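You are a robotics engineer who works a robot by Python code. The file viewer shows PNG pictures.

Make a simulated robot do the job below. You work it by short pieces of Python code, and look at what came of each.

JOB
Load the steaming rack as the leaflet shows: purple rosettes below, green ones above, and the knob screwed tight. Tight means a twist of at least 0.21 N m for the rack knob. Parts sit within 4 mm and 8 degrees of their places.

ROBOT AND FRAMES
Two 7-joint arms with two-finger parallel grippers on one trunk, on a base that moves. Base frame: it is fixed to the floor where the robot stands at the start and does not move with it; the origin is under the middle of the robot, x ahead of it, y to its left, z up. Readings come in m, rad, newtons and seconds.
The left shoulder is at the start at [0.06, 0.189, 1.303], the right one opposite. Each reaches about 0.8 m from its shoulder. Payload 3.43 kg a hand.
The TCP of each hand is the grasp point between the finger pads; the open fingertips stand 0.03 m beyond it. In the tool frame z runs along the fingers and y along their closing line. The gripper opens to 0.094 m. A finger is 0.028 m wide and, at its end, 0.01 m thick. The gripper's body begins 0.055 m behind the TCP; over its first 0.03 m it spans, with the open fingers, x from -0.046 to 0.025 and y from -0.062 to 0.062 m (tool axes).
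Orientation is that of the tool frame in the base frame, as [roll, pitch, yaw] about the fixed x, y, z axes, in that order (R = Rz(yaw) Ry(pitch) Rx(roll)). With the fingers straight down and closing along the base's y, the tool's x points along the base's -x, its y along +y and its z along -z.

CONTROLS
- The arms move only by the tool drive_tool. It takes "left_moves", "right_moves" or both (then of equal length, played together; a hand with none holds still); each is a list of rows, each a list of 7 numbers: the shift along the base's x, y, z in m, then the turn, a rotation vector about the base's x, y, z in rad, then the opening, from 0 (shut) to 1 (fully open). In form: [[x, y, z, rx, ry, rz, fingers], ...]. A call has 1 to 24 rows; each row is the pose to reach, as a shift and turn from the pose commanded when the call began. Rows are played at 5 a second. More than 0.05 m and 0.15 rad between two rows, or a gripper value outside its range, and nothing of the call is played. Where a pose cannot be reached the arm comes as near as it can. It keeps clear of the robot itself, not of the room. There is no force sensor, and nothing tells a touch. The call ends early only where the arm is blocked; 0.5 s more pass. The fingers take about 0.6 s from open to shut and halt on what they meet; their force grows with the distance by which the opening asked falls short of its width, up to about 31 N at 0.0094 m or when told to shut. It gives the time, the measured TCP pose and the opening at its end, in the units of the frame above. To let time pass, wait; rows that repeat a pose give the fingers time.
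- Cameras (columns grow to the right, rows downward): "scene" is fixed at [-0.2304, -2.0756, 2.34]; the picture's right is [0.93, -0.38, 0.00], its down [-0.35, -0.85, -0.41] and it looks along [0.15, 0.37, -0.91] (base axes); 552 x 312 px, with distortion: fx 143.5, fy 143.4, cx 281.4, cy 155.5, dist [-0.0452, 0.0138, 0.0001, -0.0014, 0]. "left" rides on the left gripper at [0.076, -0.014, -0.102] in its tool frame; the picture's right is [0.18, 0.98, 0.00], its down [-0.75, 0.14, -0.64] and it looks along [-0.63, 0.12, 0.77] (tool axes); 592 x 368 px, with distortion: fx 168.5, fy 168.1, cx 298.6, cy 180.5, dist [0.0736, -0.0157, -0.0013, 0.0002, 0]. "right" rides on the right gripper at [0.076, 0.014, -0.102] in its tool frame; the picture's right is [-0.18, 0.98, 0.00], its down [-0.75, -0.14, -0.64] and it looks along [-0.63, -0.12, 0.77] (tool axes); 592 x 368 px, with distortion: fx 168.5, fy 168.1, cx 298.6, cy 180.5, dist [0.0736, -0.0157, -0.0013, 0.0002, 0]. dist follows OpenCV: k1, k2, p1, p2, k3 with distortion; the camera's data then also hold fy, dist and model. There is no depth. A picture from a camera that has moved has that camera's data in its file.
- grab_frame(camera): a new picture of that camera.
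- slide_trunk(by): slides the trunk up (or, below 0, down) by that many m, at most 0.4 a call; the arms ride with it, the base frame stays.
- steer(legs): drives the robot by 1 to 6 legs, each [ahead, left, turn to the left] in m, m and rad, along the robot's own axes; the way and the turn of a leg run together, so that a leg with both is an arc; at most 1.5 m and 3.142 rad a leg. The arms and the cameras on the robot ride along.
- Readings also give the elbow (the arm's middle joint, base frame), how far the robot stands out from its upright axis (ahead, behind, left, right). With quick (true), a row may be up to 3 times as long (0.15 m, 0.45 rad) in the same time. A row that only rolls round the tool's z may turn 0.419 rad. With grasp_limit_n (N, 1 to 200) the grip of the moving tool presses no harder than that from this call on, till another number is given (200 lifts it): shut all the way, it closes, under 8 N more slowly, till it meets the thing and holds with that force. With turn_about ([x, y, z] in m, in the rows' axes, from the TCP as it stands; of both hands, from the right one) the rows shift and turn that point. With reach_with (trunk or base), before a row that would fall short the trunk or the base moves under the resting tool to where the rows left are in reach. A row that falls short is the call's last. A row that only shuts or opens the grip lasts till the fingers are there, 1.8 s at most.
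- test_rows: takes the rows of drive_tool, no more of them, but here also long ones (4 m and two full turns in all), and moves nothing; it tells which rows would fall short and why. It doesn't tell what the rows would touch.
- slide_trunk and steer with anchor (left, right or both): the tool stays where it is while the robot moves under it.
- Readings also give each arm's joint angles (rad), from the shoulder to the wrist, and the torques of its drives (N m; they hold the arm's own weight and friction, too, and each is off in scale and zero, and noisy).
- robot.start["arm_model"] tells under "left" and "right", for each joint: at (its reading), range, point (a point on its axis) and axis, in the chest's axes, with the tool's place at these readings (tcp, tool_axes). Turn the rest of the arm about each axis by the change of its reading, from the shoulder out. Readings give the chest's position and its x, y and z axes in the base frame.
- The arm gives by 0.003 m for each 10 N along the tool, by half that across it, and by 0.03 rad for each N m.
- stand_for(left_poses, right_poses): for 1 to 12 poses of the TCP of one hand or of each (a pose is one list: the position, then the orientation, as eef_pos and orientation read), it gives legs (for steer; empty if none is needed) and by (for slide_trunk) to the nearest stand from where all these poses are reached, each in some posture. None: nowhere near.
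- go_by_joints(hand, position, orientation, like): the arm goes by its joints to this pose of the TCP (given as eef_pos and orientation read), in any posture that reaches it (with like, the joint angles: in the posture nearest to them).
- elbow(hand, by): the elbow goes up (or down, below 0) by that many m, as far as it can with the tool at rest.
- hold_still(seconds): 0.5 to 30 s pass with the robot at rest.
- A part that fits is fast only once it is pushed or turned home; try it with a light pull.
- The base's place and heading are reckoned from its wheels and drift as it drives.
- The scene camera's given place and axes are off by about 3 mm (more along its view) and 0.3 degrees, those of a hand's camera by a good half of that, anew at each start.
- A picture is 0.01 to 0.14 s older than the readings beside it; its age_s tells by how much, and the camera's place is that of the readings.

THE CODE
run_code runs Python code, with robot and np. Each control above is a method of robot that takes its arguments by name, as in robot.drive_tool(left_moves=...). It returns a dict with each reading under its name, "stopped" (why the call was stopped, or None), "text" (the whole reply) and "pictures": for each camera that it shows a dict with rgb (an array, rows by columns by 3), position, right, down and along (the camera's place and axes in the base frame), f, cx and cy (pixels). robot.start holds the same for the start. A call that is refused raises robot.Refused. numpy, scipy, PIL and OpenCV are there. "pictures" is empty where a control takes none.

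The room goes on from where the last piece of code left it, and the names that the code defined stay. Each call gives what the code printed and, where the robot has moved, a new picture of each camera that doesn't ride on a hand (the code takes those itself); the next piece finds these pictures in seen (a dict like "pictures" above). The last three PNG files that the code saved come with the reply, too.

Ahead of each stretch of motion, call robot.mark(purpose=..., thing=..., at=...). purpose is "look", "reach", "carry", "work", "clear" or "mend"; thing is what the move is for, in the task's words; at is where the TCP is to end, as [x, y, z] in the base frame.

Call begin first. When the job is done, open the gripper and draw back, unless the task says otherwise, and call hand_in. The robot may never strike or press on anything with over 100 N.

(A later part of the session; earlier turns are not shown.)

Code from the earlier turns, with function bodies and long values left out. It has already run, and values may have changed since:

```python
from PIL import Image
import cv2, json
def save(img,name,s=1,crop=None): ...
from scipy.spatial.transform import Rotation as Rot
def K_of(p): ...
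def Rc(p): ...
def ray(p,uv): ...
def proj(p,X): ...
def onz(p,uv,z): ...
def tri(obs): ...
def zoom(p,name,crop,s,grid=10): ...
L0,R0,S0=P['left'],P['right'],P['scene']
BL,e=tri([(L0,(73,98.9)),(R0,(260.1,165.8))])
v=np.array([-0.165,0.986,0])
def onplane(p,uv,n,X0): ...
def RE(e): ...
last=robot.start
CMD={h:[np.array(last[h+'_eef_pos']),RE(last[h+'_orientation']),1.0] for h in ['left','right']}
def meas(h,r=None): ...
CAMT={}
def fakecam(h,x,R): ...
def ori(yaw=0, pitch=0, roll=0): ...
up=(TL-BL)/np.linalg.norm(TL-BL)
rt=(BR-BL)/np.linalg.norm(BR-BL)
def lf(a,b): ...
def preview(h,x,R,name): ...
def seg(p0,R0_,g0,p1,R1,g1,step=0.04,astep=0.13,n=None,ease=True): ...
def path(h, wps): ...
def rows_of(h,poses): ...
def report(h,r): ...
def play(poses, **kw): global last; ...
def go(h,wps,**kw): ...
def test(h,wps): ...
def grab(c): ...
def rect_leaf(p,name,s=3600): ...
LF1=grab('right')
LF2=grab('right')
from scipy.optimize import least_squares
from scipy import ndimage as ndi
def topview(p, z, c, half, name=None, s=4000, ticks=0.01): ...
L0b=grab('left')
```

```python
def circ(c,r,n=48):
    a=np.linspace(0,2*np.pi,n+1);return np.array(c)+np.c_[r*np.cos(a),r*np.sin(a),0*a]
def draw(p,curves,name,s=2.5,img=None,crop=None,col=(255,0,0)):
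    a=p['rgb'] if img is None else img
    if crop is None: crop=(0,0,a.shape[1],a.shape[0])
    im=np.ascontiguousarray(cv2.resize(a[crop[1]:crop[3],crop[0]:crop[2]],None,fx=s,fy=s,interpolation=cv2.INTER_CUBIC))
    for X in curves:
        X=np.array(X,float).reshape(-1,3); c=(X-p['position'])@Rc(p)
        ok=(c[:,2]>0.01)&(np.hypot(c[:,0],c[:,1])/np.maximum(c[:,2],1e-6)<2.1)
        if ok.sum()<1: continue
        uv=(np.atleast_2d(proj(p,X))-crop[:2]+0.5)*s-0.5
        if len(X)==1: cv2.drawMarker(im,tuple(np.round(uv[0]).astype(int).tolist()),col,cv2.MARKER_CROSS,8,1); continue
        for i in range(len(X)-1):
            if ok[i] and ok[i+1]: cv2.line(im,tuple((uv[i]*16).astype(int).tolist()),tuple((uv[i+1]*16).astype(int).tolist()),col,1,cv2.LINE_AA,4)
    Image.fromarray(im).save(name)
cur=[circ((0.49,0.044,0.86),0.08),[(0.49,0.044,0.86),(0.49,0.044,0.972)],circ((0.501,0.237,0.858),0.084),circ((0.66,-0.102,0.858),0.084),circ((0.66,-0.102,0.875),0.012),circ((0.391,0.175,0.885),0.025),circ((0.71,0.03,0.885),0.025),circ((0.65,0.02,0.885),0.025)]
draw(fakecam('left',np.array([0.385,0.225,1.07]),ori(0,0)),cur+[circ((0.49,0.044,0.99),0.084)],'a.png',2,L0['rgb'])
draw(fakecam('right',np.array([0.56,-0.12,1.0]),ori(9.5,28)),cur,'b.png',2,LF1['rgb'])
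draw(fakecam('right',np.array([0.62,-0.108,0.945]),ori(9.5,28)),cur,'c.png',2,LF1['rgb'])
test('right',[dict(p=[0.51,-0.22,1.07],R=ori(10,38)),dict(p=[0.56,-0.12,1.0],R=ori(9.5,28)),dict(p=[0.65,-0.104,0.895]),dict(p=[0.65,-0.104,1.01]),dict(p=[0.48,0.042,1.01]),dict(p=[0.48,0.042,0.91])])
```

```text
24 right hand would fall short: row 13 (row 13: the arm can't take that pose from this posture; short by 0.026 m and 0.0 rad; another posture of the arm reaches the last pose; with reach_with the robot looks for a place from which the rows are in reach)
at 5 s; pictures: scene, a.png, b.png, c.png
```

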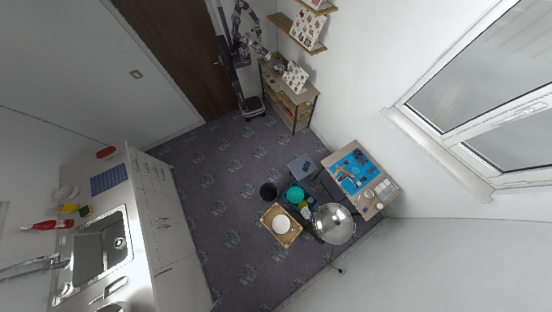

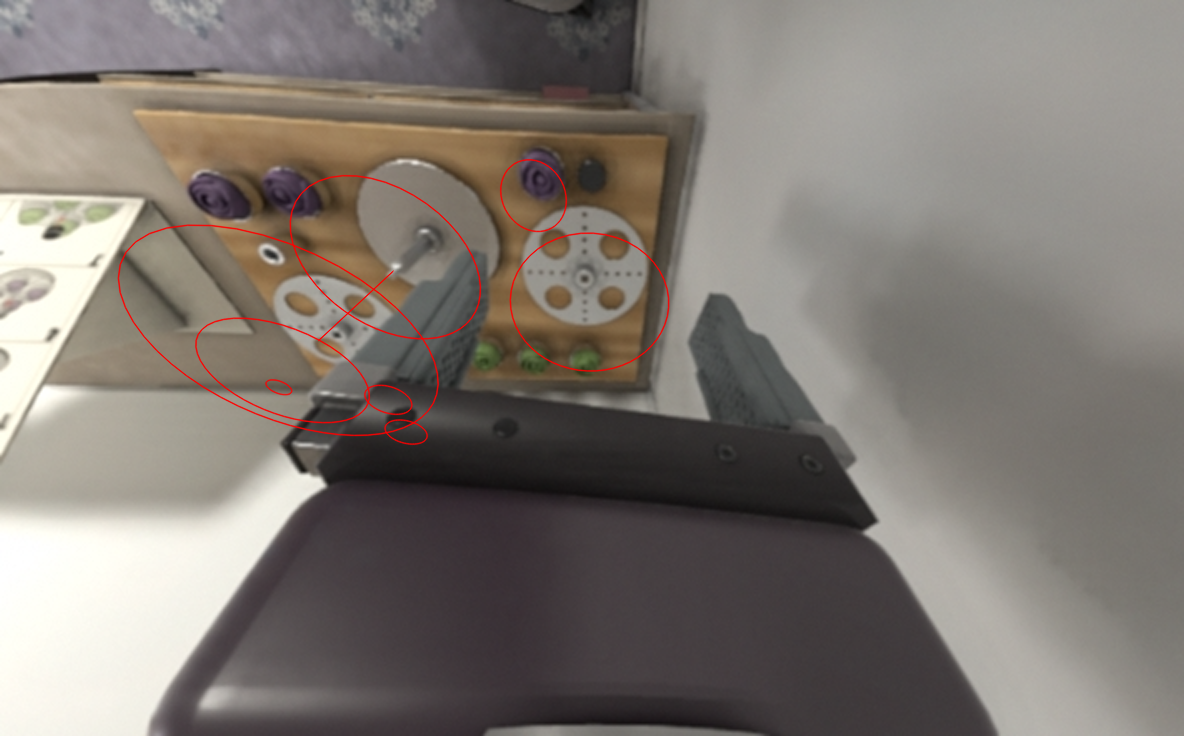

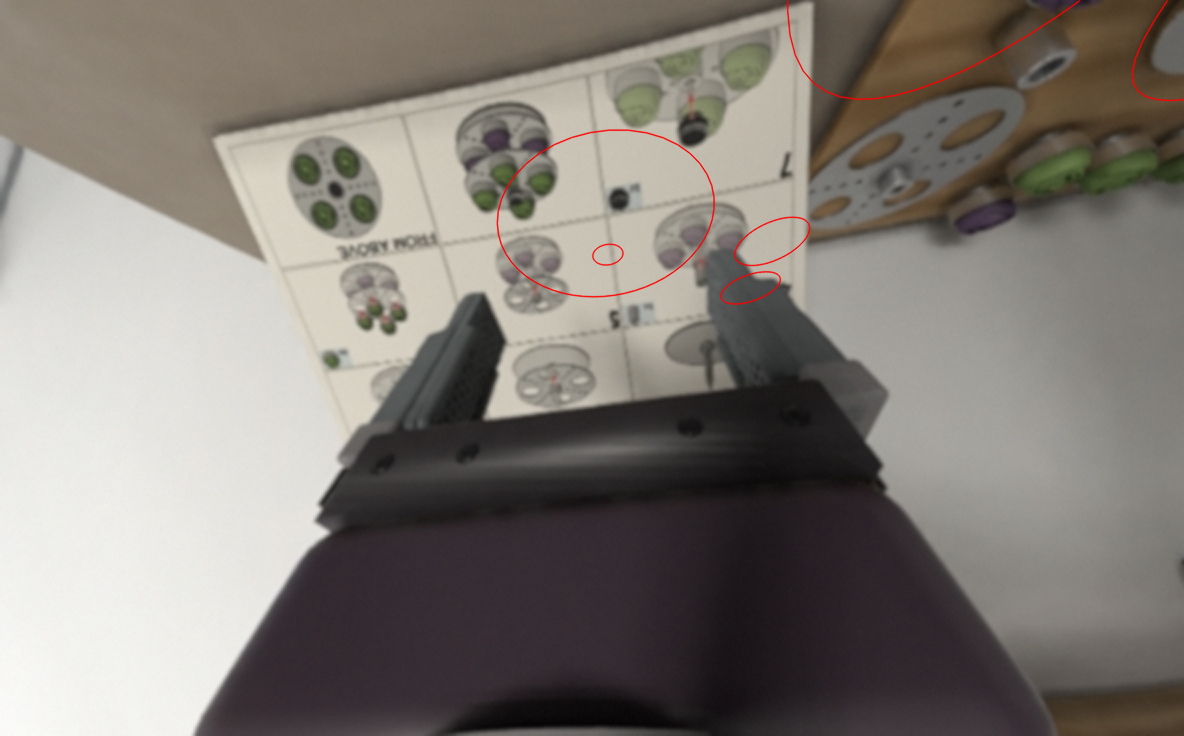

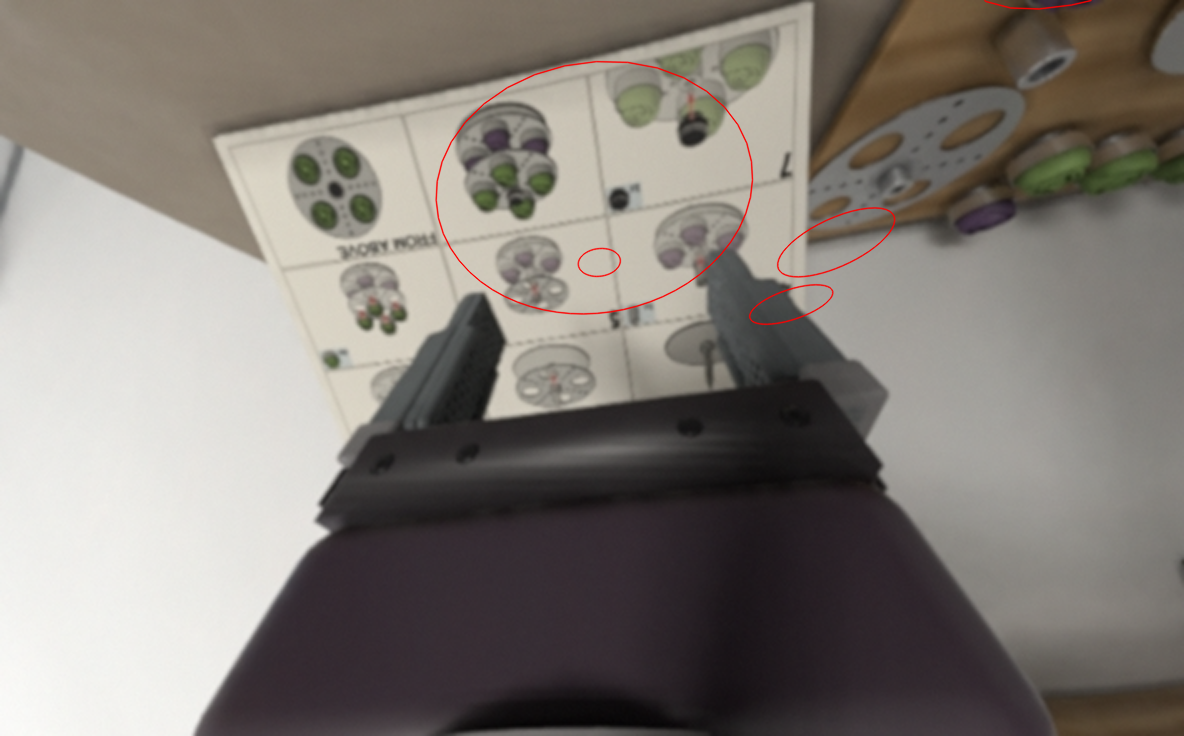

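```python
AM=robot.start['arm_model']
def fk(h,q,pts=False):
    m=AM[h];R=Rot.identity();t=np.zeros(3);out=[]
    for i in range(7):
        a=np.array(m['axis'][i]);a=a/np.linalg.norm(a);p=np.array(m['point'][i])
        out.append(R.apply(p)+t)
        r=Rot.from_rotvec(a*(q[i]-m['at'][i]))
        t=R.apply(p-r.apply(p))+t;R=R*r
    x=R.apply(m['tcp'])+t;Q=R*Rot.from_matrix(np.array(m['tool_axes']).T)
    return (x,Q,np.array(out)) if pts else (x,Q)
def ik(h,x,Q,cz,q0=None):
    m=AM[h];rg=np.array(m['range']);q0=np.array(m['at'] if q0 is None else q0)
    x=np.array(x)-[0.0017,0.0002,cz]
    def f(q):
        a,B=fk(h,q);return np.r_[(a-x)*10,(B*Q.inv()).as_rotvec(),0.003*(q-q0)]
    s=least_squares(f,np.clip(q0,rg[:,0]+.03,rg[:,1]-.03),bounds=(rg[:,0]+.02,rg[:,1]-.02))
    r=f(s.x);return s.x,np.linalg.norm(r[:3])*100,np.degrees(np.linalg.norm(r[3:6]))
print(last['right_joint angles'],last['chest position'],last['trunk travel left (down, up)'])
T=[('right','trayB',[0.645,-0.104,0.893],ori(9.5,28)),('right','post low',[0.475,0.042,0.905],ori(9.5,28)),('right','post hi',[0.475,0.042,1.02],ori(9.5,28)),
('right','p2',[0.462,-0.085,0.9],ori(54,0)),('right','p3',[0.48,-0.156,0.9],ori(-35,0)),('right','p4',[0.70,0.02,0.895],ori(9.5,20)),('right','spacer hi',[0.49,0.044,1.04],ori(9.5,0)),
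('left','g1',[0.63,0.26,0.9],ori(-35,0)),('left','g1 tilt',[0.63,0.26,0.9],ori(-35,15)),('left','g3',[0.65,0.1,0.9],ori(-35,15)),('left','g3 hi',[0.65,0.1,1.0],ori(-35,15)),('left','knob',[0.384,0.228,0.89],ori(0,0)),('left','knob hi',[0.49,0.044,1.03],ori(0,0)),('left','trayA',[0.5,0.237,0.89],ori(9.5,0)),('left','hover',[0.385,0.225,1.07],ori(0,0))]
for cz in [1.30,1.2,1.1]:
    print('chest',cz)
    for h,n,x,Q in T:
        q,e,a=ik(h,x,Q,cz);print(' ',h,n,np.round(q,2),round(e,1),round(a,1))
```

```text
[0.759, 0.459, 1.41, 0.485, 1.576, 0.84, -2.21] [0.0012, -0.0006, 1.3028] [-0.875, 0.115]
chest 1.3
  right trayB [-0.14  1.46  0.13  0.96  0.12  0.1  -0.14] 0.0 0.0
  right post low [-0.59  1.18  0.27  1.54  0.6  -0.35 -0.19] 0.0 0.0
  right post hi [-0.59  0.9   0.12  1.84  0.85 -0.26 -0.45] 0.0 0.0
  right p2 [-0.25  1.13  0.3   1.42 -0.    0.29 -0.69] 0.0 0.0
  right p3 [-0.08  1.15  0.29  1.4  -0.    0.31  0.69] 0.0 0.0
  right p4 [-0.33  1.96 -0.22  0.34 -0.09  0.51  0.22] 17.1 11.9
  right spacer hi [-0.5   0.97  0.14  1.33  0.    0.7   0.33] 0.0 0.0
  left g1 [ 0.12  1.82 -0.21  0.53  0.    0.94 -0.74] 2.7 3.8
  left g1 tilt [ 0.19  1.63 -0.09  0.81  0.32  0.64 -1.04] 0.0 0.0
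  left g3 [-0.11  1.74 -0.15  0.64  0.2   0.69 -0.64] 0.0 0.0
  left g3 hi [-0.11  1.38 -0.09  0.97  0.2   0.67 -0.65] 0.0 0.0
  left knob [ 0.12  1.07  0.36  1.76 -0.01 -0.04 -0.12] 0.0 0.0
  left knob hi [-0.32  0.95  0.07  1.57  0.    0.55  0.32] 0.0 0.0
  left trayA [0.11 1.29 0.11 1.38 0.   0.36 0.06] 0.0 0.0
  left hover [ 0.11  0.54  0.24  2.08  0.    0.28 -0.11] 0.0 0.0
chest 1.2
  right trayB [-0.14  1.15  0.17  1.19  0.08  0.14 -0.1 ] 0.0 0.0
  right post low [-0.59  0.93  0.16  1.8   0.79 -0.28 -0.39] 0.0 0.0
  right post hi [-0.59  0.73 -0.09  2.02  1.73 -0.2  -1.35] 0.0 0.0
  right p2 [-0.25  0.84  0.3   1.6  -0.    0.4  -0.69] 0.0 0.0
  right p3 [-0.08  0.86  0.29  1.57 -0.    0.42  0.69] 0.0 0.0
  right p4 [-0.33  1.77 -0.22  0.34 -0.07  0.81  0.2 ] 5.3 5.0
  right spacer hi [-0.5   0.79  0.09  1.37  0.    0.89  0.33] 0.0 0.0
  left g1 [ 0.12  1.49 -0.21  0.88  0.    0.94 -0.74] 1.2 2.4
  left g1 tilt [ 0.19  1.31 -0.05  1.07  0.31  0.66 -1.03] 0.0 0.0
  left g3 [-0.11  1.38 -0.09  0.97  0.2   0.67 -0.65] 0.0 0.0
  left g3 hi [-0.11  1.16 -0.11  1.07  0.18  0.79 -0.61] 0.0 0.0
  left knob [ 0.12  0.76  0.32  1.97  0.    0.1  -0.12] 0.0 0.0
  left knob hi [-0.32  0.75  0.01  1.63  0.    0.76  0.32] 0.0 0.0
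  left trayA [0.11 1.01 0.11 1.57 0.   0.45 0.06] 0.0 0.0
  left hover [ 0.11  0.33  0.1   2.13  0.    0.59 -0.11] 0.0 0.0
chest 1.1
  right trayB [-0.14  0.92  0.15  1.31  0.04  0.28 -0.06] 0.0 0.0
  right post low [-0.59  0.77 -0.07  2.01  1.54 -0.2  -1.16] 0.0 0.0
  right post hi [-0.59  0.29  0.32  1.72 -0.51  0.41  0.86] 0.0 0.0
  right p2 [-0.25  0.61  0.24  1.69 -0.    0.6  -0.69] 0.0 0.0
  right p3 [-0.08  0.63  0.23  1.67 -0.    0.62  0.69] 0.0 0.0
  right p4 [-0.33  1.53 -0.22  0.49 -0.07  0.94  0.19] 2.2 2.9
  right spacer hi [-0.5   0.71 -0.22  1.59  0.    0.94  0.33] 2.9 6.8
  left g1 [ 0.12  1.22 -0.21  1.1   0.    0.94 -0.74] 2.5 5.5
  left g1 tilt [ 0.19  1.1  -0.08  1.16  0.27  0.79 -0.97] 0.0 0.0
  left g3 [-0.11  1.16 -0.11  1.07  0.18  0.79 -0.61] 0.0 0.0
  left g3 hi [-0.11  1.04 -0.21  1.12  0.15  0.94 -0.58] 0.8 1.9
  left knob [ 0.12  0.49  0.21  2.1   0.    0.34 -0.12] 0.0 0.0
  left knob hi [-0.32  0.66 -0.21  1.7   0.    0.94  0.32] 1.2 2.8
  left trayA [0.11 0.79 0.06 1.66 0.   0.63 0.06] 0.0 0.0
  left hover [ 0.11  0.19 -0.03  2.05  0.    0.93 -0.11] 0.0 0.0
at 5 s; pictures: none, as the robot has not moved
```

```python
print('p4',onz(LF1,(492,107),0.888),'g4',onz(LF1,(526,84),0.888),'g3',onz(LF1,(560,84),0.888))
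for cz in [1.3,1.22]:
  for h in ['left','right']:
    for pit in [20,30]:
        for yaw in [9.5,-10]:
            q,e,a=ik(h,[0.695,0.015,0.895],ori(yaw,pit),cz);print(cz,h,pit,yaw,np.round(q,2),round(e,1),round(a,1))
for yaw in [9.5,0]:
  w=[dict(p=[0.51,-0.22,1.07],R=ori(yaw,38)),dict(p=[0.56,-0.12,1.0],R=ori(yaw,28)),dict(p=[0.645,-0.104,0.893])]
  test('right',w[:2]);test('right',w)
```

```text
p4 [0.70229495 0.02826642 0.888     ] g4 [0.63796032 0.01828246 0.888     ] g3 [0.64661088 0.09792977 0.888     ]
1.3 left 20 9.5 [-0.31  1.95 -0.21  0.34 -0.24  0.59  0.62] 12.6 9.7
1.3 left 20 -10 [-0.28  1.95 -0.21  0.34 -0.05  0.57  0.14] 10.9 8.2
1.3 left 30 9.5 [-0.34  1.97 -0.21  0.34 -0.44  0.54  0.81] 6.3 4.5
1.3 left 30 -10 [-0.28  1.97 -0.21  0.34 -0.11  0.49  0.19] 2.9 2.0
1.3 right 20 9.5 [-0.32  1.96 -0.22  0.34 -0.09  0.53  0.22] 14.4 10.4
1.3 right 20 -10 [-0.35  1.96 -0.22  0.34 -0.27  0.56  0.7 ] 16.5 12.2
1.3 right 30 9.5 [-0.33  1.98 -0.22  0.34 -0.17  0.45  0.3 ] 6.8 4.3
1.3 right 30 -10 [-0.38  1.98 -0.22  0.34  2.66 -0.51 -2.25] 10.7 7.3
1.22 left 20 9.5 [-0.31  1.8  -0.21  0.34 -0.2   0.84  0.58] 4.0 3.9
1.22 left 20 -10 [-0.28  1.8  -0.21  0.34 -0.05  0.83  0.13] 2.4 2.3
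1.22 left 30 9.5 [-0.34  1.64 -0.14  0.64 -0.45  0.59  0.83] 0.0 0.0
1.22 left 30 -10 [-0.28  1.55 -0.12  0.79 -0.14  0.4   0.23] 0.0 0.0
1.22 right 20 9.5 [-0.33  1.81 -0.22  0.34 -0.07  0.79  0.2 ] 4.9 4.5
1.22 right 20 -10 [-0.36  1.81 -0.22  0.34 -0.23  0.8   0.65] 6.8 6.4
1.22 right 30 9.5 [-0.34  1.61 -0.1   0.63 -0.18  0.49  0.31] 0.0 0.0
1.22 right 30 -10 [-0.39  1.82 -0.21  0.35  2.75 -0.76 -2.35] 0.8 0.7
10 every row is in reach
14 right hand would fall short: row 14 (row 14: the arm can't take that pose from this posture; short by 0.018 m and 0.0 rad; another posture of the arm reaches the last pose; with reach_with the robot looks for a place from which the rows are in reach)
10 every row is in reach
14 every row is in reach
at 5 s; pictures: scene
```

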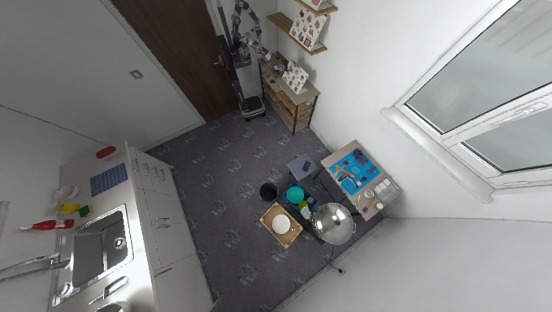

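```python
robot.mark(purpose='reach',thing='tray',at=[0.645,-0.104,0.893])
go('right',[dict(p=[0.515,-0.27,1.11],R=ori(6,44)),dict(p=[0.55,-0.11,1.10],R=ori(0,28))])
print(last['right_joint angles'],last['chest position'])
z0=last['chest position'][2]
r=robot.slide_trunk(by=-0.1);last=r
print(r['text'])
for h in CMD: CMD[h][0]=CMD[h][0]+[0,0,-0.1]; report(h,r)
L1=grab('left');R1=grab('right')
save(L1['rgb'],'a.png',2.5);save(R1['rgb'],'b.png',2.5)
```

```text
right t 7.8 at [ 0.5501 -0.1129  1.0997] err mm [ 0.1 -2.9 -0.3] rot err deg [ 0.08 -0.08 -0.16] w 0.0943 stopped None
[-0.194, 0.494, 0.546, 1.56, 2.136, -0.106, -1.965] [0.0018, 0.0003, 1.3067]
time: 9.7
left_eef_pos: [0.3739, 0.2347, 1.0881]
left_orientation: [-3.141, -0.003, 3.141]
left_gripper_width: 0.0939
left_joint angles: [0.141, 0.243, 0.152, 2.122, 0.0, 0.625, -0.141]
left_joint torques: [-0.23, -8.42, -7.21, -4.24, 0.12, -0.01, 0.05]
left_elbow: [0.1903, 0.206, 1.4907]
right_eef_pos: [0.5483, -0.1123, 1.0012]
right_orientation: [3.14, 0.49, 3.138]
right_gripper_width: 0.0943
right_joint angles: [-0.194, 0.463, 0.6, 1.524, 2.248, -0.115, -2.077]
right_joint torques: [0.25, -9.94, -9.42, -3.02, -0.08, 0.2, 0.02]
right_elbow: [0.2812, -0.1436, 1.3936]
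trunk travel left (down, up): [-0.775, 0.215]
robot x, y, heading: [-0.0015, -0.0004, -0.002]
stands out: [0.576, 0.23, 0.296, 0.265]
chest position: [0.0022, 0.0012, 1.2051]
chest axes: [[1.0, 0.0, -0.0013], [0.0, 1.0, -0.0003], [0.0013, 0.0003, 1.0]]
left t 9.7 at [0.3739 0.2347 1.0881] err mm [-1.6  1.8  1.2] rot err deg [0. 0. 0.] w 0.0939 stopped None
right t 9.7 at [ 0.5483 -0.1123  1.0012] err mm [-1.7 -2.3  1.2] rot err deg [ 0.08 -0.08 -0.16] w 0.0943 stopped None
at 10 s; pictures: scene, a.png, b.png
```

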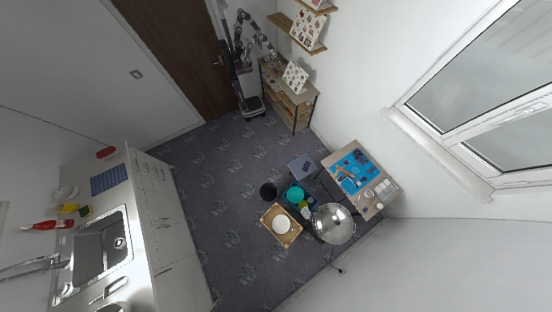

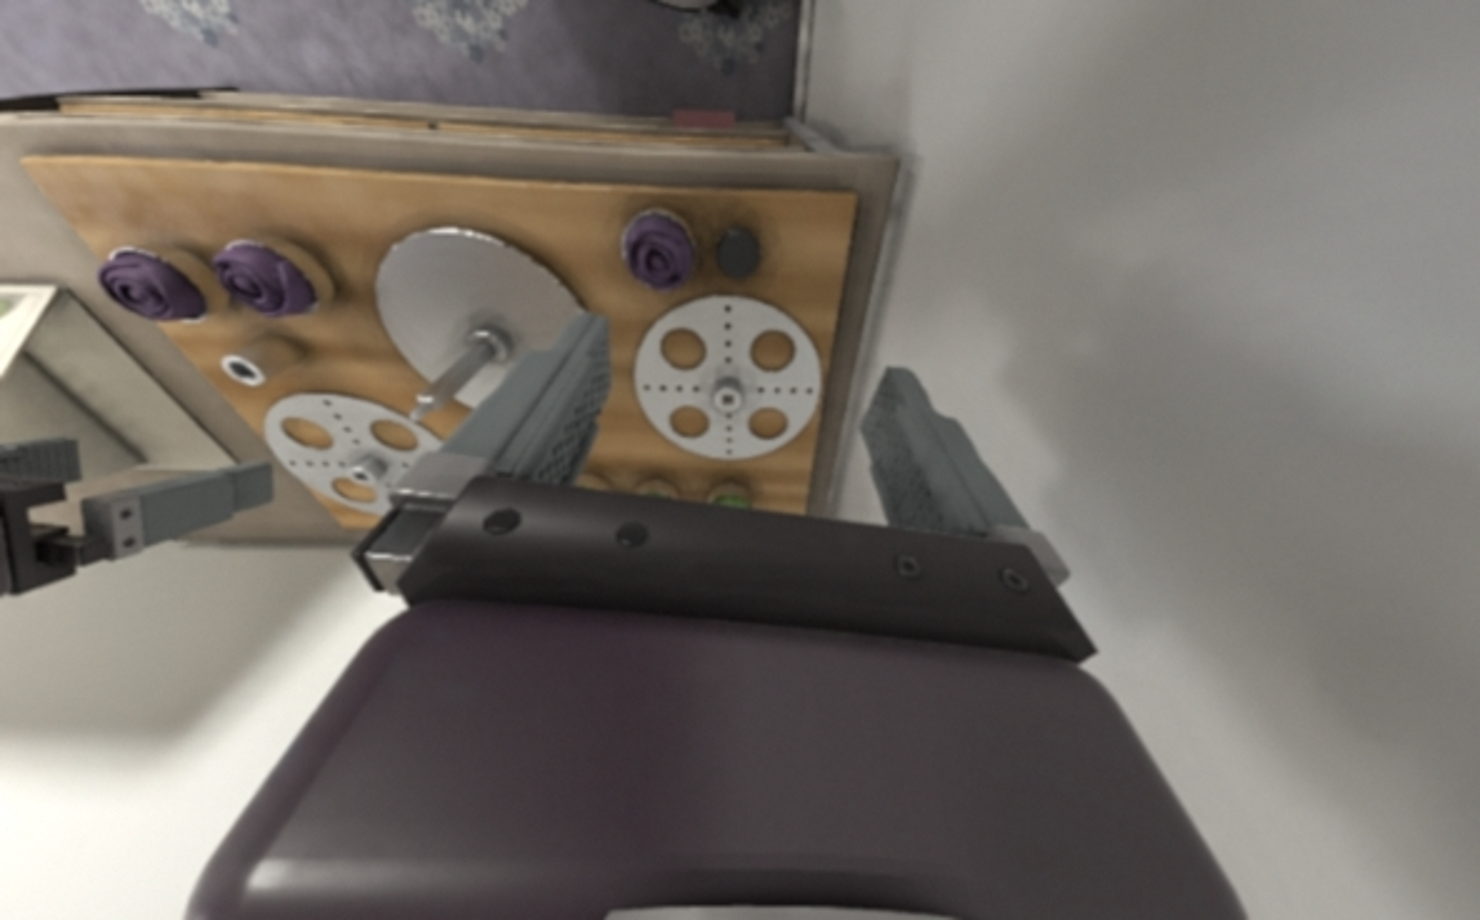

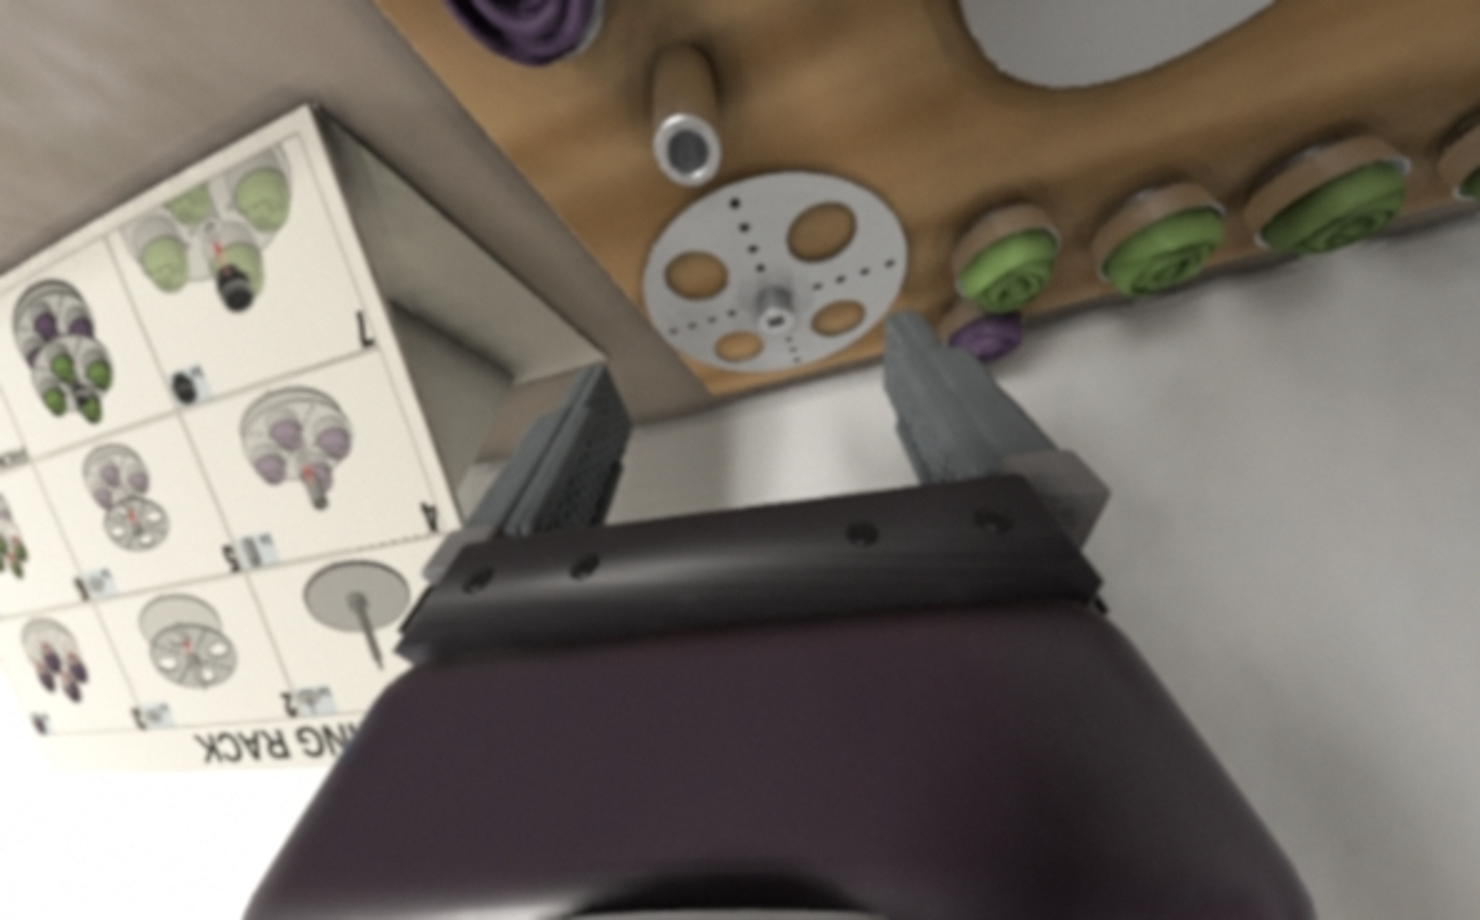

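```python
def avg(c,n=6):
    ps=[grab(c) for _ in range(n)]
    p=dict(ps[0]);p['rgb']=np.mean([q['rgb'] for q in ps],0).round().astype(np.uint8)
    p['f32']=np.mean([q['rgb'] for q in ps],0).astype(np.float32)
    return p,ps
L1,ps=avg('left');print([q['position'] for q in ps[:3]],np.abs(ps[0]['rgb'].astype(int)-ps[1]['rgb']).mean())
R1,ps=avg('right')
a=topview(R1,0.875,(0.660,-0.102),0.025,s=10000,ticks=0.005)
b=topview(L1,0.875,(0.501,0.237),0.025,s=10000,ticks=0.005)
c=topview(R1,0.892,(0.534,-0.123),0.025,s=10000,ticks=0.005)
Image.fromarray(np.hstack([a,b,c])).save('a.png')
zoom(L1,'b.png',(155,120,215,180),18,5)
zoom(R1,'c.png',(370,60,570,160),8)
```

```text
[array([0.3   , 0.2175, 1.1887]), array([0.3   , 0.2175, 1.1887]), array([0.3   , 0.2175, 1.1887])] 2.231911599099099
at 10 s; pictures: a.png, b.png, c.png
```

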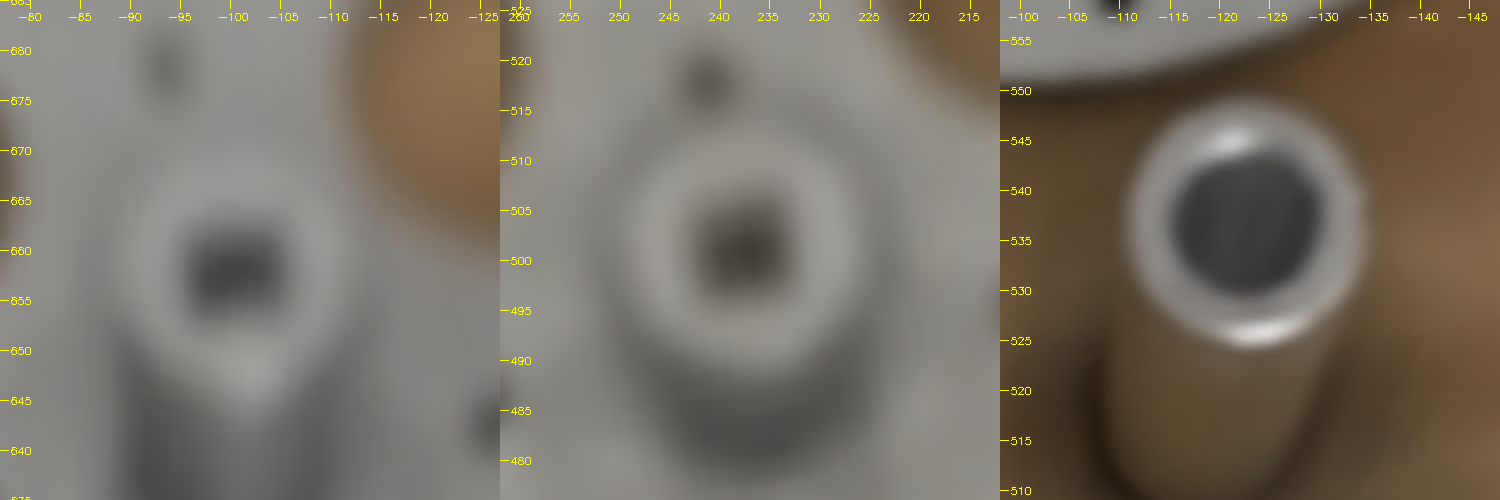

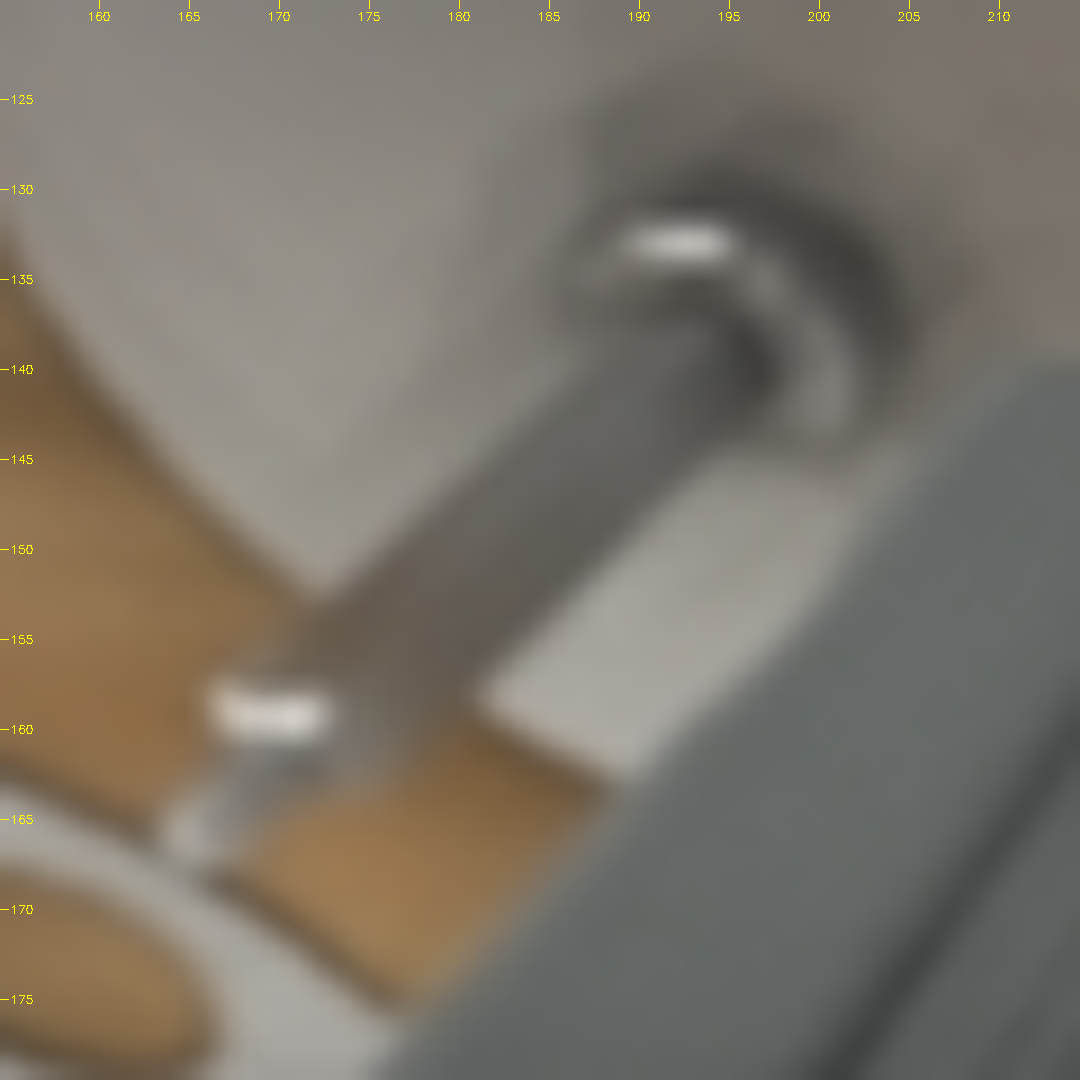

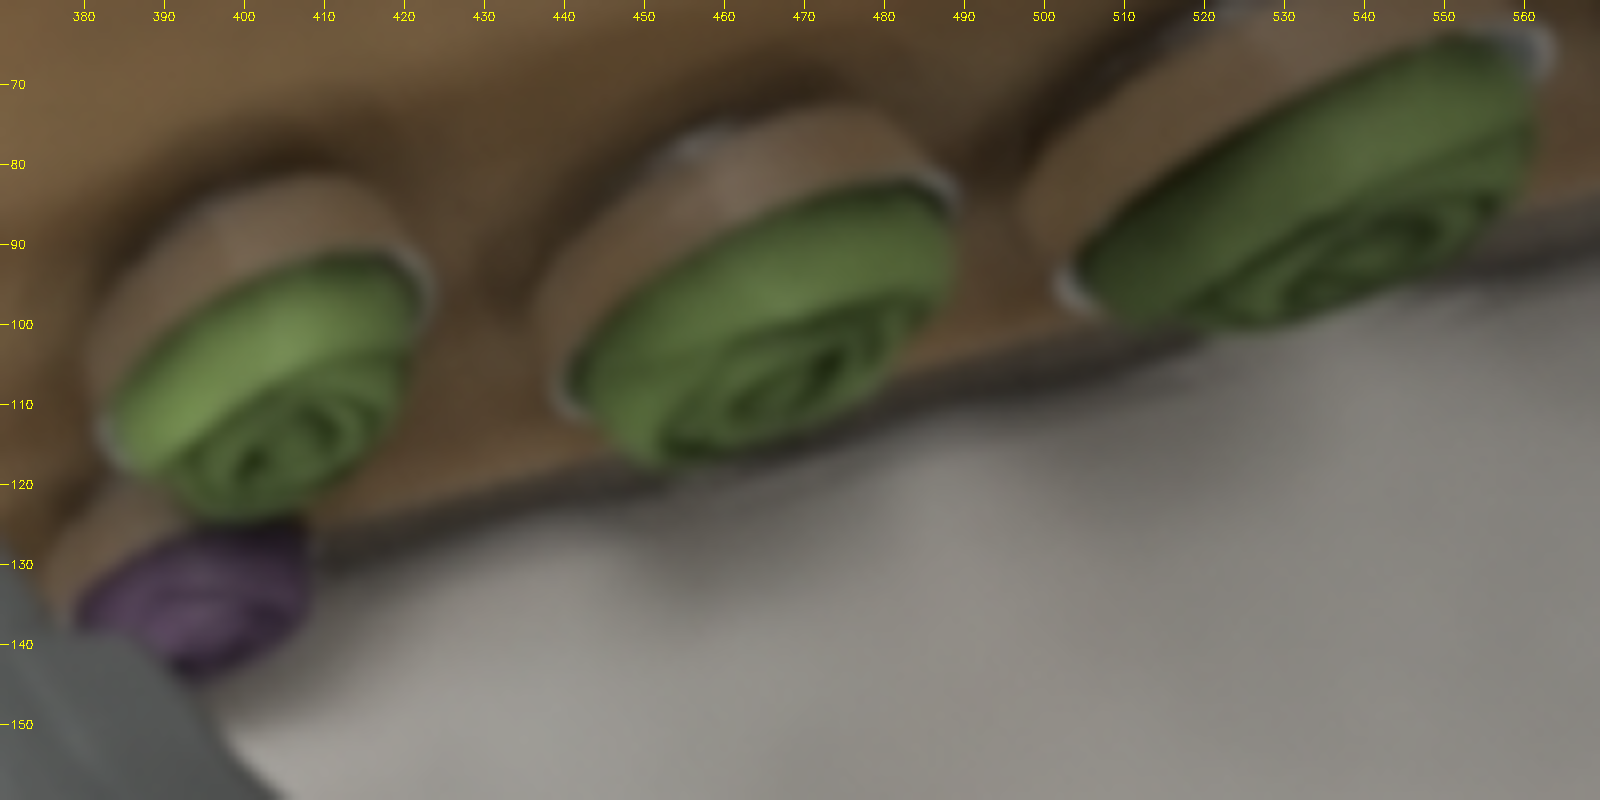

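```python
def gray(p):
    a=p.get('f32',p['rgb']).astype(np.float32);return a.mean(2)
def samp(p,X,img=None):
    img=gray(p) if img is None else img
    sh=X.shape[:-1];uv=proj(p,X.reshape(-1,3)).reshape(-1,2)
    return ndi.map_coordinates(img,[uv[:,1],uv[:,0]],order=3,mode='constant',cval=np.nan,prefilter=True).reshape(sh)
RD=np.array([0.030,0.045,0.060,0.075])
def dots_local(sc=1.0):
    return np.array([[r*sc*np.cos(k*np.pi/2),r*sc*np.sin(k*np.pi/2),0] for k in range(4) for r in RD])
def find_dot(p,X,n=np.array([0,0,1.]),win=0.0065,minc=8):
    g=gray(p)
    e1=np.cross([0,1,0],n);e1/=np.linalg.norm(e1);e2=np.cross(n,e1)
    uv0=proj(p,X)
    if not(4<uv0[0]<587 and 4<uv0[1]<363): return None
    t=np.linspace(-win,win,17);a,b=np.meshgrid(t,t);m=a*a+b*b<=win*win*1.01;a=a[m];b=b[m]
    for it in range(2):
        I=samp(p,X+a[:,None]*e1+b[:,None]*e2,g)
        if np.isnan(I).any(): return None
        f=lambda q:q[0]+q[1]*a/win+q[2]*b/win-q[3]*np.exp(-0.5*(((a*1e3-q[4])/q[6])**2+((b*1e3-q[5])/q[7])**2+2*q[8]*(a*1e3-q[4])*(b*1e3-q[5])/q[6]/q[7]))-I
        k=np.argmin(I+ (a*a+b*b)/win**2*15)
        s=least_squares(f,[np.median(I),0,0,max(np.median(I)-I.min(),2),np.clip(a[k]*1e3,-3.9,3.9),np.clip(b[k]*1e3,-3.9,3.9),1.8,1.8,0],bounds=([0,-60,-60,1,-4,-4,.8,.8,-.8],[256,60,60,255,4,4,4,4,.8]))
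        X=X+s.x[4]*1e-3*e1+s.x[5]*1e-3*e2
    rms=np.sqrt(np.mean(s.fun**2))
    if s.x[3]<minc or rms>0.09*s.x[3] or max(s.x[6:8])>3.6: return None
    return proj(p,X)
def tray_pts(t,sc=1.0): return Rot.from_euler('z',t[3]).apply(dots_local(sc))+t[:3]
TR={'A':np.array([0.501,0.237,0.858,np.radians(9.2)]),'B':np.array([0.659,-0.101,0.858,np.radians(9.2)])}
VIEWS={'L0':('left',L0),'R0':('right',R0),'LF1':('right',LF1),'L1':('left',L1),'R1':('right',R1)}
OBS=[]
def detect(vn,tn,p=None):
    p=p or VIEWS[vn][1];o=[]
    for i,X in enumerate(tray_pts(TR[tn])):
        uv=find_dot(p,X)
        if uv is not None:o.append((vn,tn,i,uv))
    print(vn,tn,[k[2] for k in o]);return o
for vn in VIEWS:
    for tn in TR: OBS+=detect(vn,tn)
def corr(p,d):
    q=dict(p);M=Rc(p);q['position']=p['position']+M@d[:3];M=M@Rot.from_rotvec(d[3:]).as_matrix()
    q['right'],q['down'],q['along']=M.T;return q
def bundle(show=True):
    vs=list(VIEWS);ts=list(TR)
    x0=np.r_[np.zeros(12+6*len(vs)),np.concatenate([TR[t] for t in ts]),1.0]
    def unpack(x):
        mt={'left':x[:6],'right':x[6:12]};dv={v_:x[12+6*i:18+6*i] for i,v_ in enumerate(vs)}
        k=12+6*len(vs);tr={t:x[k+4*i:k+4*i+4] for i,t in enumerate(ts)};return mt,dv,tr,x[-1]
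    def f(x):
        mt,dv,tr,sc=unpack(x);r=[]
        for v_ in vs:
            h,p=VIEWS[v_];c=corr(p,mt[h]+dv[v_])
            for t in ts:
                o=[k for k in OBS if k[0]==v_ and k[1]==t]
                if o: r.append(((np.atleast_2d(proj(c,tray_pts(tr[t],sc)[[k[2] for k in o]]))-[k[3] for k in o])/0.1).ravel())
        pr=[mt[h]/np.r_[[.0016]*3,[.003]*3] for h in mt]+[dv[v_]/np.r_[[.0007]*3,[.0015]*3] for v_ in vs]+[[(tr['A'][2]-tr['B'][2])/0.0001]]
        return np.concatenate(r+pr)
    s=least_squares(f,x0,loss='soft_l1',f_scale=2,x_scale=1e-3)
    mt,dv,tr,sc=unpack(s.x)
    if show:
        print('rms px',np.sqrt(np.mean(s.fun[:2*len(OBS)]**2))*.1,'scale',sc)
        for h in mt: print(h,np.round(mt[h]*1000,2))
        for v_ in vs: print(v_,np.round(dv[v_]*1000,2))
        for t in ts: print(t,np.round(tr[t][:3],4),np.degrees(tr[t][3]))
    return mt,dv,tr,sc
MT,DV,TRn,SC=bundle()
```

```text
L0 A [0, 1, 2, 3, 4, 5, 6, 7, 8, 9, 10, 11, 12, 13, 14, 15]
L0 B [4, 5, 8, 9, 10, 11, 12, 13, 14, 15]
R0 A [0, 1, 2, 3, 4, 5, 6, 7, 8, 9, 10, 11, 12, 13, 14, 15]
R0 B [4, 7]
LF1 A []
LF1 B [0, 1, 2, 3, 4, 5, 6, 7, 8, 9, 10, 11, 12, 13, 14]
L1 A [0, 1, 2, 3, 4, 5, 6, 7, 8, 9, 10, 11, 12, 13, 14, 15]
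L1 B [0, 4, 8, 9, 10, 11, 12, 13, 14]
R1 A []
R1 B [1, 2, 4, 5, 6, 7, 8, 9, 10, 11, 12, 13, 14, 15]
rms px 0.08833458062789391 scale 0.9962798919109861
left [ 0.82  1.59 -1.73 -0.73 -0.04 -1.2 ]
right [-0.58 -0.25  0.06 -4.12 -0.29 -0.49]
L0 [-0.12  0.05  0.18  0.18  0.84 -0.26]
R0 [ 0.58  0.05  0.65 -1.05 -0.55 -1.  ]
LF1 [-0.43 -1.17 -0.04  0.6   0.29 -0.04]
L1 [ 0.27  0.22 -0.5  -0.37 -0.85 -0.04]
R1 [-0.24  0.98 -0.58 -0.46  0.17  0.91]
A [0.5042 0.2387 0.8562] 9.47457738060592
B [ 0.6625 -0.1015  0.8561] 9.1556209737589
at 10 s; pictures: none, as the robot has not moved
```

```python
TR=TRn
def cv_(vn): h,p=VIEWS[vn];return corr(p,MT[h]+DV[vn])
def sideview(p,c,z0,z1,half,name=None,s=8000,ret=False):
    d=np.array([c[0],c[1],0])-p['position'];d[2]=0;d/=np.linalg.norm(d);e=np.array([d[1],-d[0],0])
    W,H=int(2*half*s),int((z1-z0)*s)
    j,i=np.meshgrid(np.arange(W),np.arange(H))
    X=np.array([c[0],c[1],0])+(j/s-half)[...,None]*e+(z1-i/s)[...,None]*np.array([0,0,1.])
    uv=proj(p,X.reshape(-1,3)).reshape(H,W,2).astype(np.float32)
    im=np.ascontiguousarray(cv2.remap(p['rgb'],uv[...,0],uv[...,1],cv2.INTER_CUBIC))
    for k in range(int(np.ceil(z0/.005)),int(z1/.005)+1):
        y=int((z1-k*.005)*s);cv2.line(im,(0,y),(8,y),(255,255,0),1);cv2.putText(im,'%d'%(k*5),(10,y+4),0,.35,(255,255,0),1)
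    for k in range(-int(half/.005),int(half/.005)+1):
        x=int((k*.005+half)*s);cv2.line(im,(x,0),(x,8),(255,255,0),1);cv2.putText(im,'%d'%(k*5),(x-6,20),0,.35,(255,255,0),1)
    print('azimuth',np.degrees(np.arctan2(d[1],d[0])))
    if name: Image.fromarray(im).save(name)
    return im
def edge_pts(p,c,r,angs,win=0.004,chan=None,sign=0):
    img=gray(p) if chan is None else chan(p.get('f32',p['rgb']).astype(np.float32))
    t=np.linspace(-win,win,41);out=[]
    a=np.radians(np.array(angs,float));e=np.c_[np.cos(a),np.sin(a),0*a]
    I=samp(p,np.array(c)+(r+t)[None,:,None]*e[:,None,:],img)
    for k in range(len(a)):
        if np.isnan(I[k]).any(): continue
        g=np.gradient(I[k]);g=np.abs(g) if sign==0 else g*sign
        i=np.argmax(g)
        if i<2 or i>38: continue
        dd=0.5*(g[i-1]-g[i+1])/(g[i-1]-2*g[i]+g[i+1])
        out.append(np.r_[np.array(c)+(r+t[i]+dd*(t[1]-t[0]))*e[k],g[i]/(t[1]-t[0])/1000])
    return np.array(out)
def fitc(E,r=None):
    f=lambda q:(np.hypot(E[:,0]-q[0],E[:,1]-q[1])-(q[2] if r is None else r))*1000
    c=E[:,:2].mean(0)
    A=np.c_[2*E[:,:2],np.ones(len(E))];w=np.linalg.lstsq(A,(E[:,:2]**2).sum(1),rcond=None)[0]
    s=least_squares(f,[w[0],w[1],np.sqrt(w[2]+w[0]**2+w[1]**2)],loss='cauchy',f_scale=0.3,x_scale=1e-3)
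    return s.x,np.median(np.abs(s.fun)),len(E)
blue=lambda a:a[...,2]
for z in [0.858,0.861]:
  for vn,angs in [('L0',np.arange(-330+360+75,345,5)),('L1',np.arange(120,325,5)),('R0',np.r_[np.arange(60,200,5),np.arange(235,330,5)])]:
    E=edge_pts(cv_(vn),(0.493,0.045,z),0.080,angs,0.006,blue,-1);print(z,vn,fitc(E))
ims=[sideview(cv_(vn),(0.493,0.045),0.85,0.985,0.03) for vn in ['L0','L1']]
Image.fromarray(np.hstack(ims)).save('a.png')
ims=[sideview(cv_(vn),TR['B'],0.84,0.90,0.03) for vn in ['R1','LF1','L1']]
Image.fromarray(np.hstack(ims)).save('b.png')
```

```text
0.858 L0 (array([0.49276419, 0.04382087, 0.0810557 ]), np.float64(0.3768473431771807), 47)
0.858 L1 (array([0.49407905, 0.04348892, 0.08181508]), np.float64(0.2867680473055273), 40)
0.858 R0 (array([0.49319243, 0.04656719, 0.08104268]), np.float64(0.25885213684610775), 47)
0.861 L0 (array([0.49132997, 0.04500429, 0.08049435]), np.float64(0.4493226745911419), 46)
0.861 L1 (array([0.49229089, 0.04504928, 0.08102804]), np.float64(0.2902861780010313), 41)
0.861 R0 (array([0.49169167, 0.04561536, 0.08041195]), np.float64(0.27169296388668274), 47)
azimuth -42.07895738381272
azimuth -41.93027925894378
azimuth -0.6850625297531551
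azimuth 48.53130839343855
azimuth -41.42026829248198
at 10 s; pictures: a.png, b.png
```

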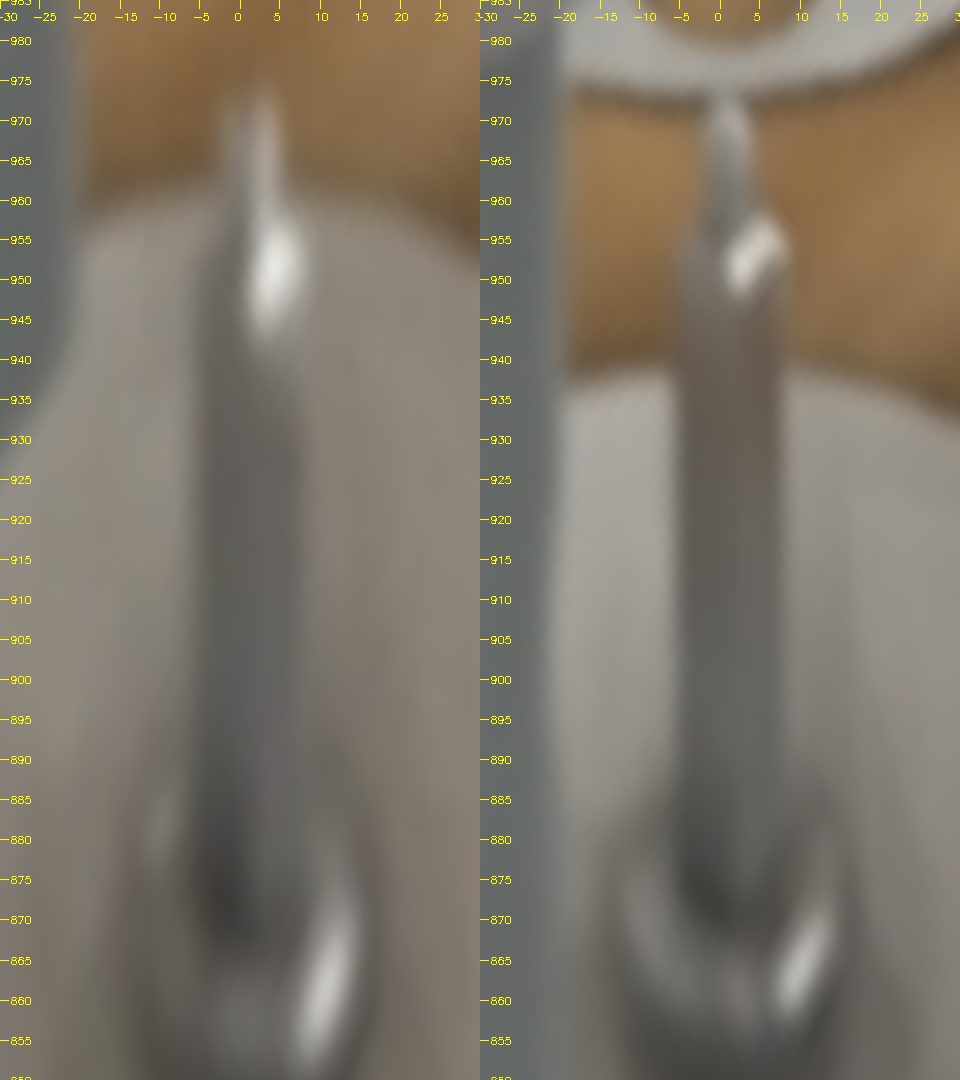

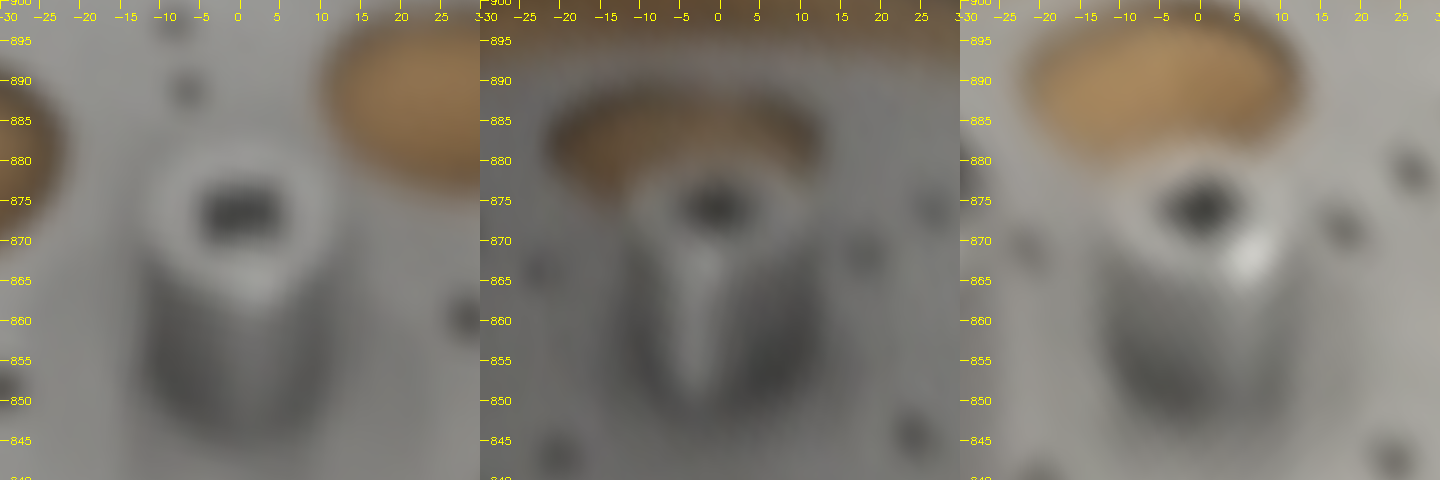

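```python
TN={'left':np.array([0.076,-0.014,-0.102]),'right':np.array([0.076,0.014,-0.102])}
def camaxes(h):
    s=1 if h=='left' else -1
    return (Rot.from_euler('z',-s*np.radians(10.55)).as_matrix()@np.array([[0,-np.cos(np.radians(40)),-np.sin(np.radians(50))*0+-np.cos(np.radians(50))],[1,0,0],[0,-np.sin(np.radians(40)),np.sin(np.radians(50))]]))
for h in TN: print(np.round(camaxes(h),4),np.round(CAMT[h][1],4))
def tool_from(h,c):
    # true tool pose from a corrected camera
    M=camaxes(h); t=TN[h]+M@MT[h][:3]; M=M@Rot.from_rotvec(MT[h][3:]).as_matrix()
    R=Rot.from_matrix(Rc(c)@M.T); return c['position']-R.apply(t),R
def fingers(x,R,w,hw=0.014,tip=0.03):
    out=[]
    for s in (1,-1):
        for yy in (w/2,w/2+0.01):
            out.append(x+R.apply([[hw,s*yy,-0.02],[hw,s*yy,tip],[-hw,s*yy,tip],[-hw,s*yy,-0.02]]))
    return out
x,R=tool_from('right',cv_('R1'));print(x,CMD['right'][0],np.degrees((R*CMD['right'][1].inv()).as_rotvec()))
F=fingers(x,R,0.094,0.010)
draw(cv_('L1'),F,'a.png',10,crop=(0,160,130,250))
draw(cv_('R1'),F,'b.png',6,crop=(170,110,440,220))
xl,Rl=tool_from('left',cv_('L1'));print(xl,CMD['left'][0],np.degrees((Rl*CMD['left'][1].inv()).as_rotvec()))
draw(cv_('L1'),fingers(xl,Rl,0.094,0.010),'c.png',6,crop=(160,110,430,220))
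```

```text
[[ 0.1831 -0.7531 -0.6319]
 [ 0.9831  0.1403  0.1177]
 [ 0.     -0.6428  0.766 ]] [[ 1.829e-01 -7.526e-01 -6.326e-01]
 [ 9.831e-01  1.399e-01  1.178e-01]
 [-1.000e-04 -6.434e-01  7.655e-01]]
[[-0.1831 -0.7531 -0.6319]
 [ 0.9831 -0.1403 -0.1177]
 [ 0.     -0.6428  0.766 ]] [[-1.846e-01 -7.523e-01 -6.324e-01]
 [ 9.828e-01 -1.415e-01 -1.186e-01]
 [-3.000e-04 -6.434e-01  7.655e-01]]
[ 0.54895304 -0.11234333  1.00202009] [ 0.55 -0.11  1.  ] [ 0.15630528 -0.01900691 -0.1408071 ]
[0.37553712 0.23172001 1.08702355] [0.3755 0.2329 1.0869] [ 0.00470737 -0.02538416  0.05845593]
at 10 s; pictures: a.png, b.png, c.png
```

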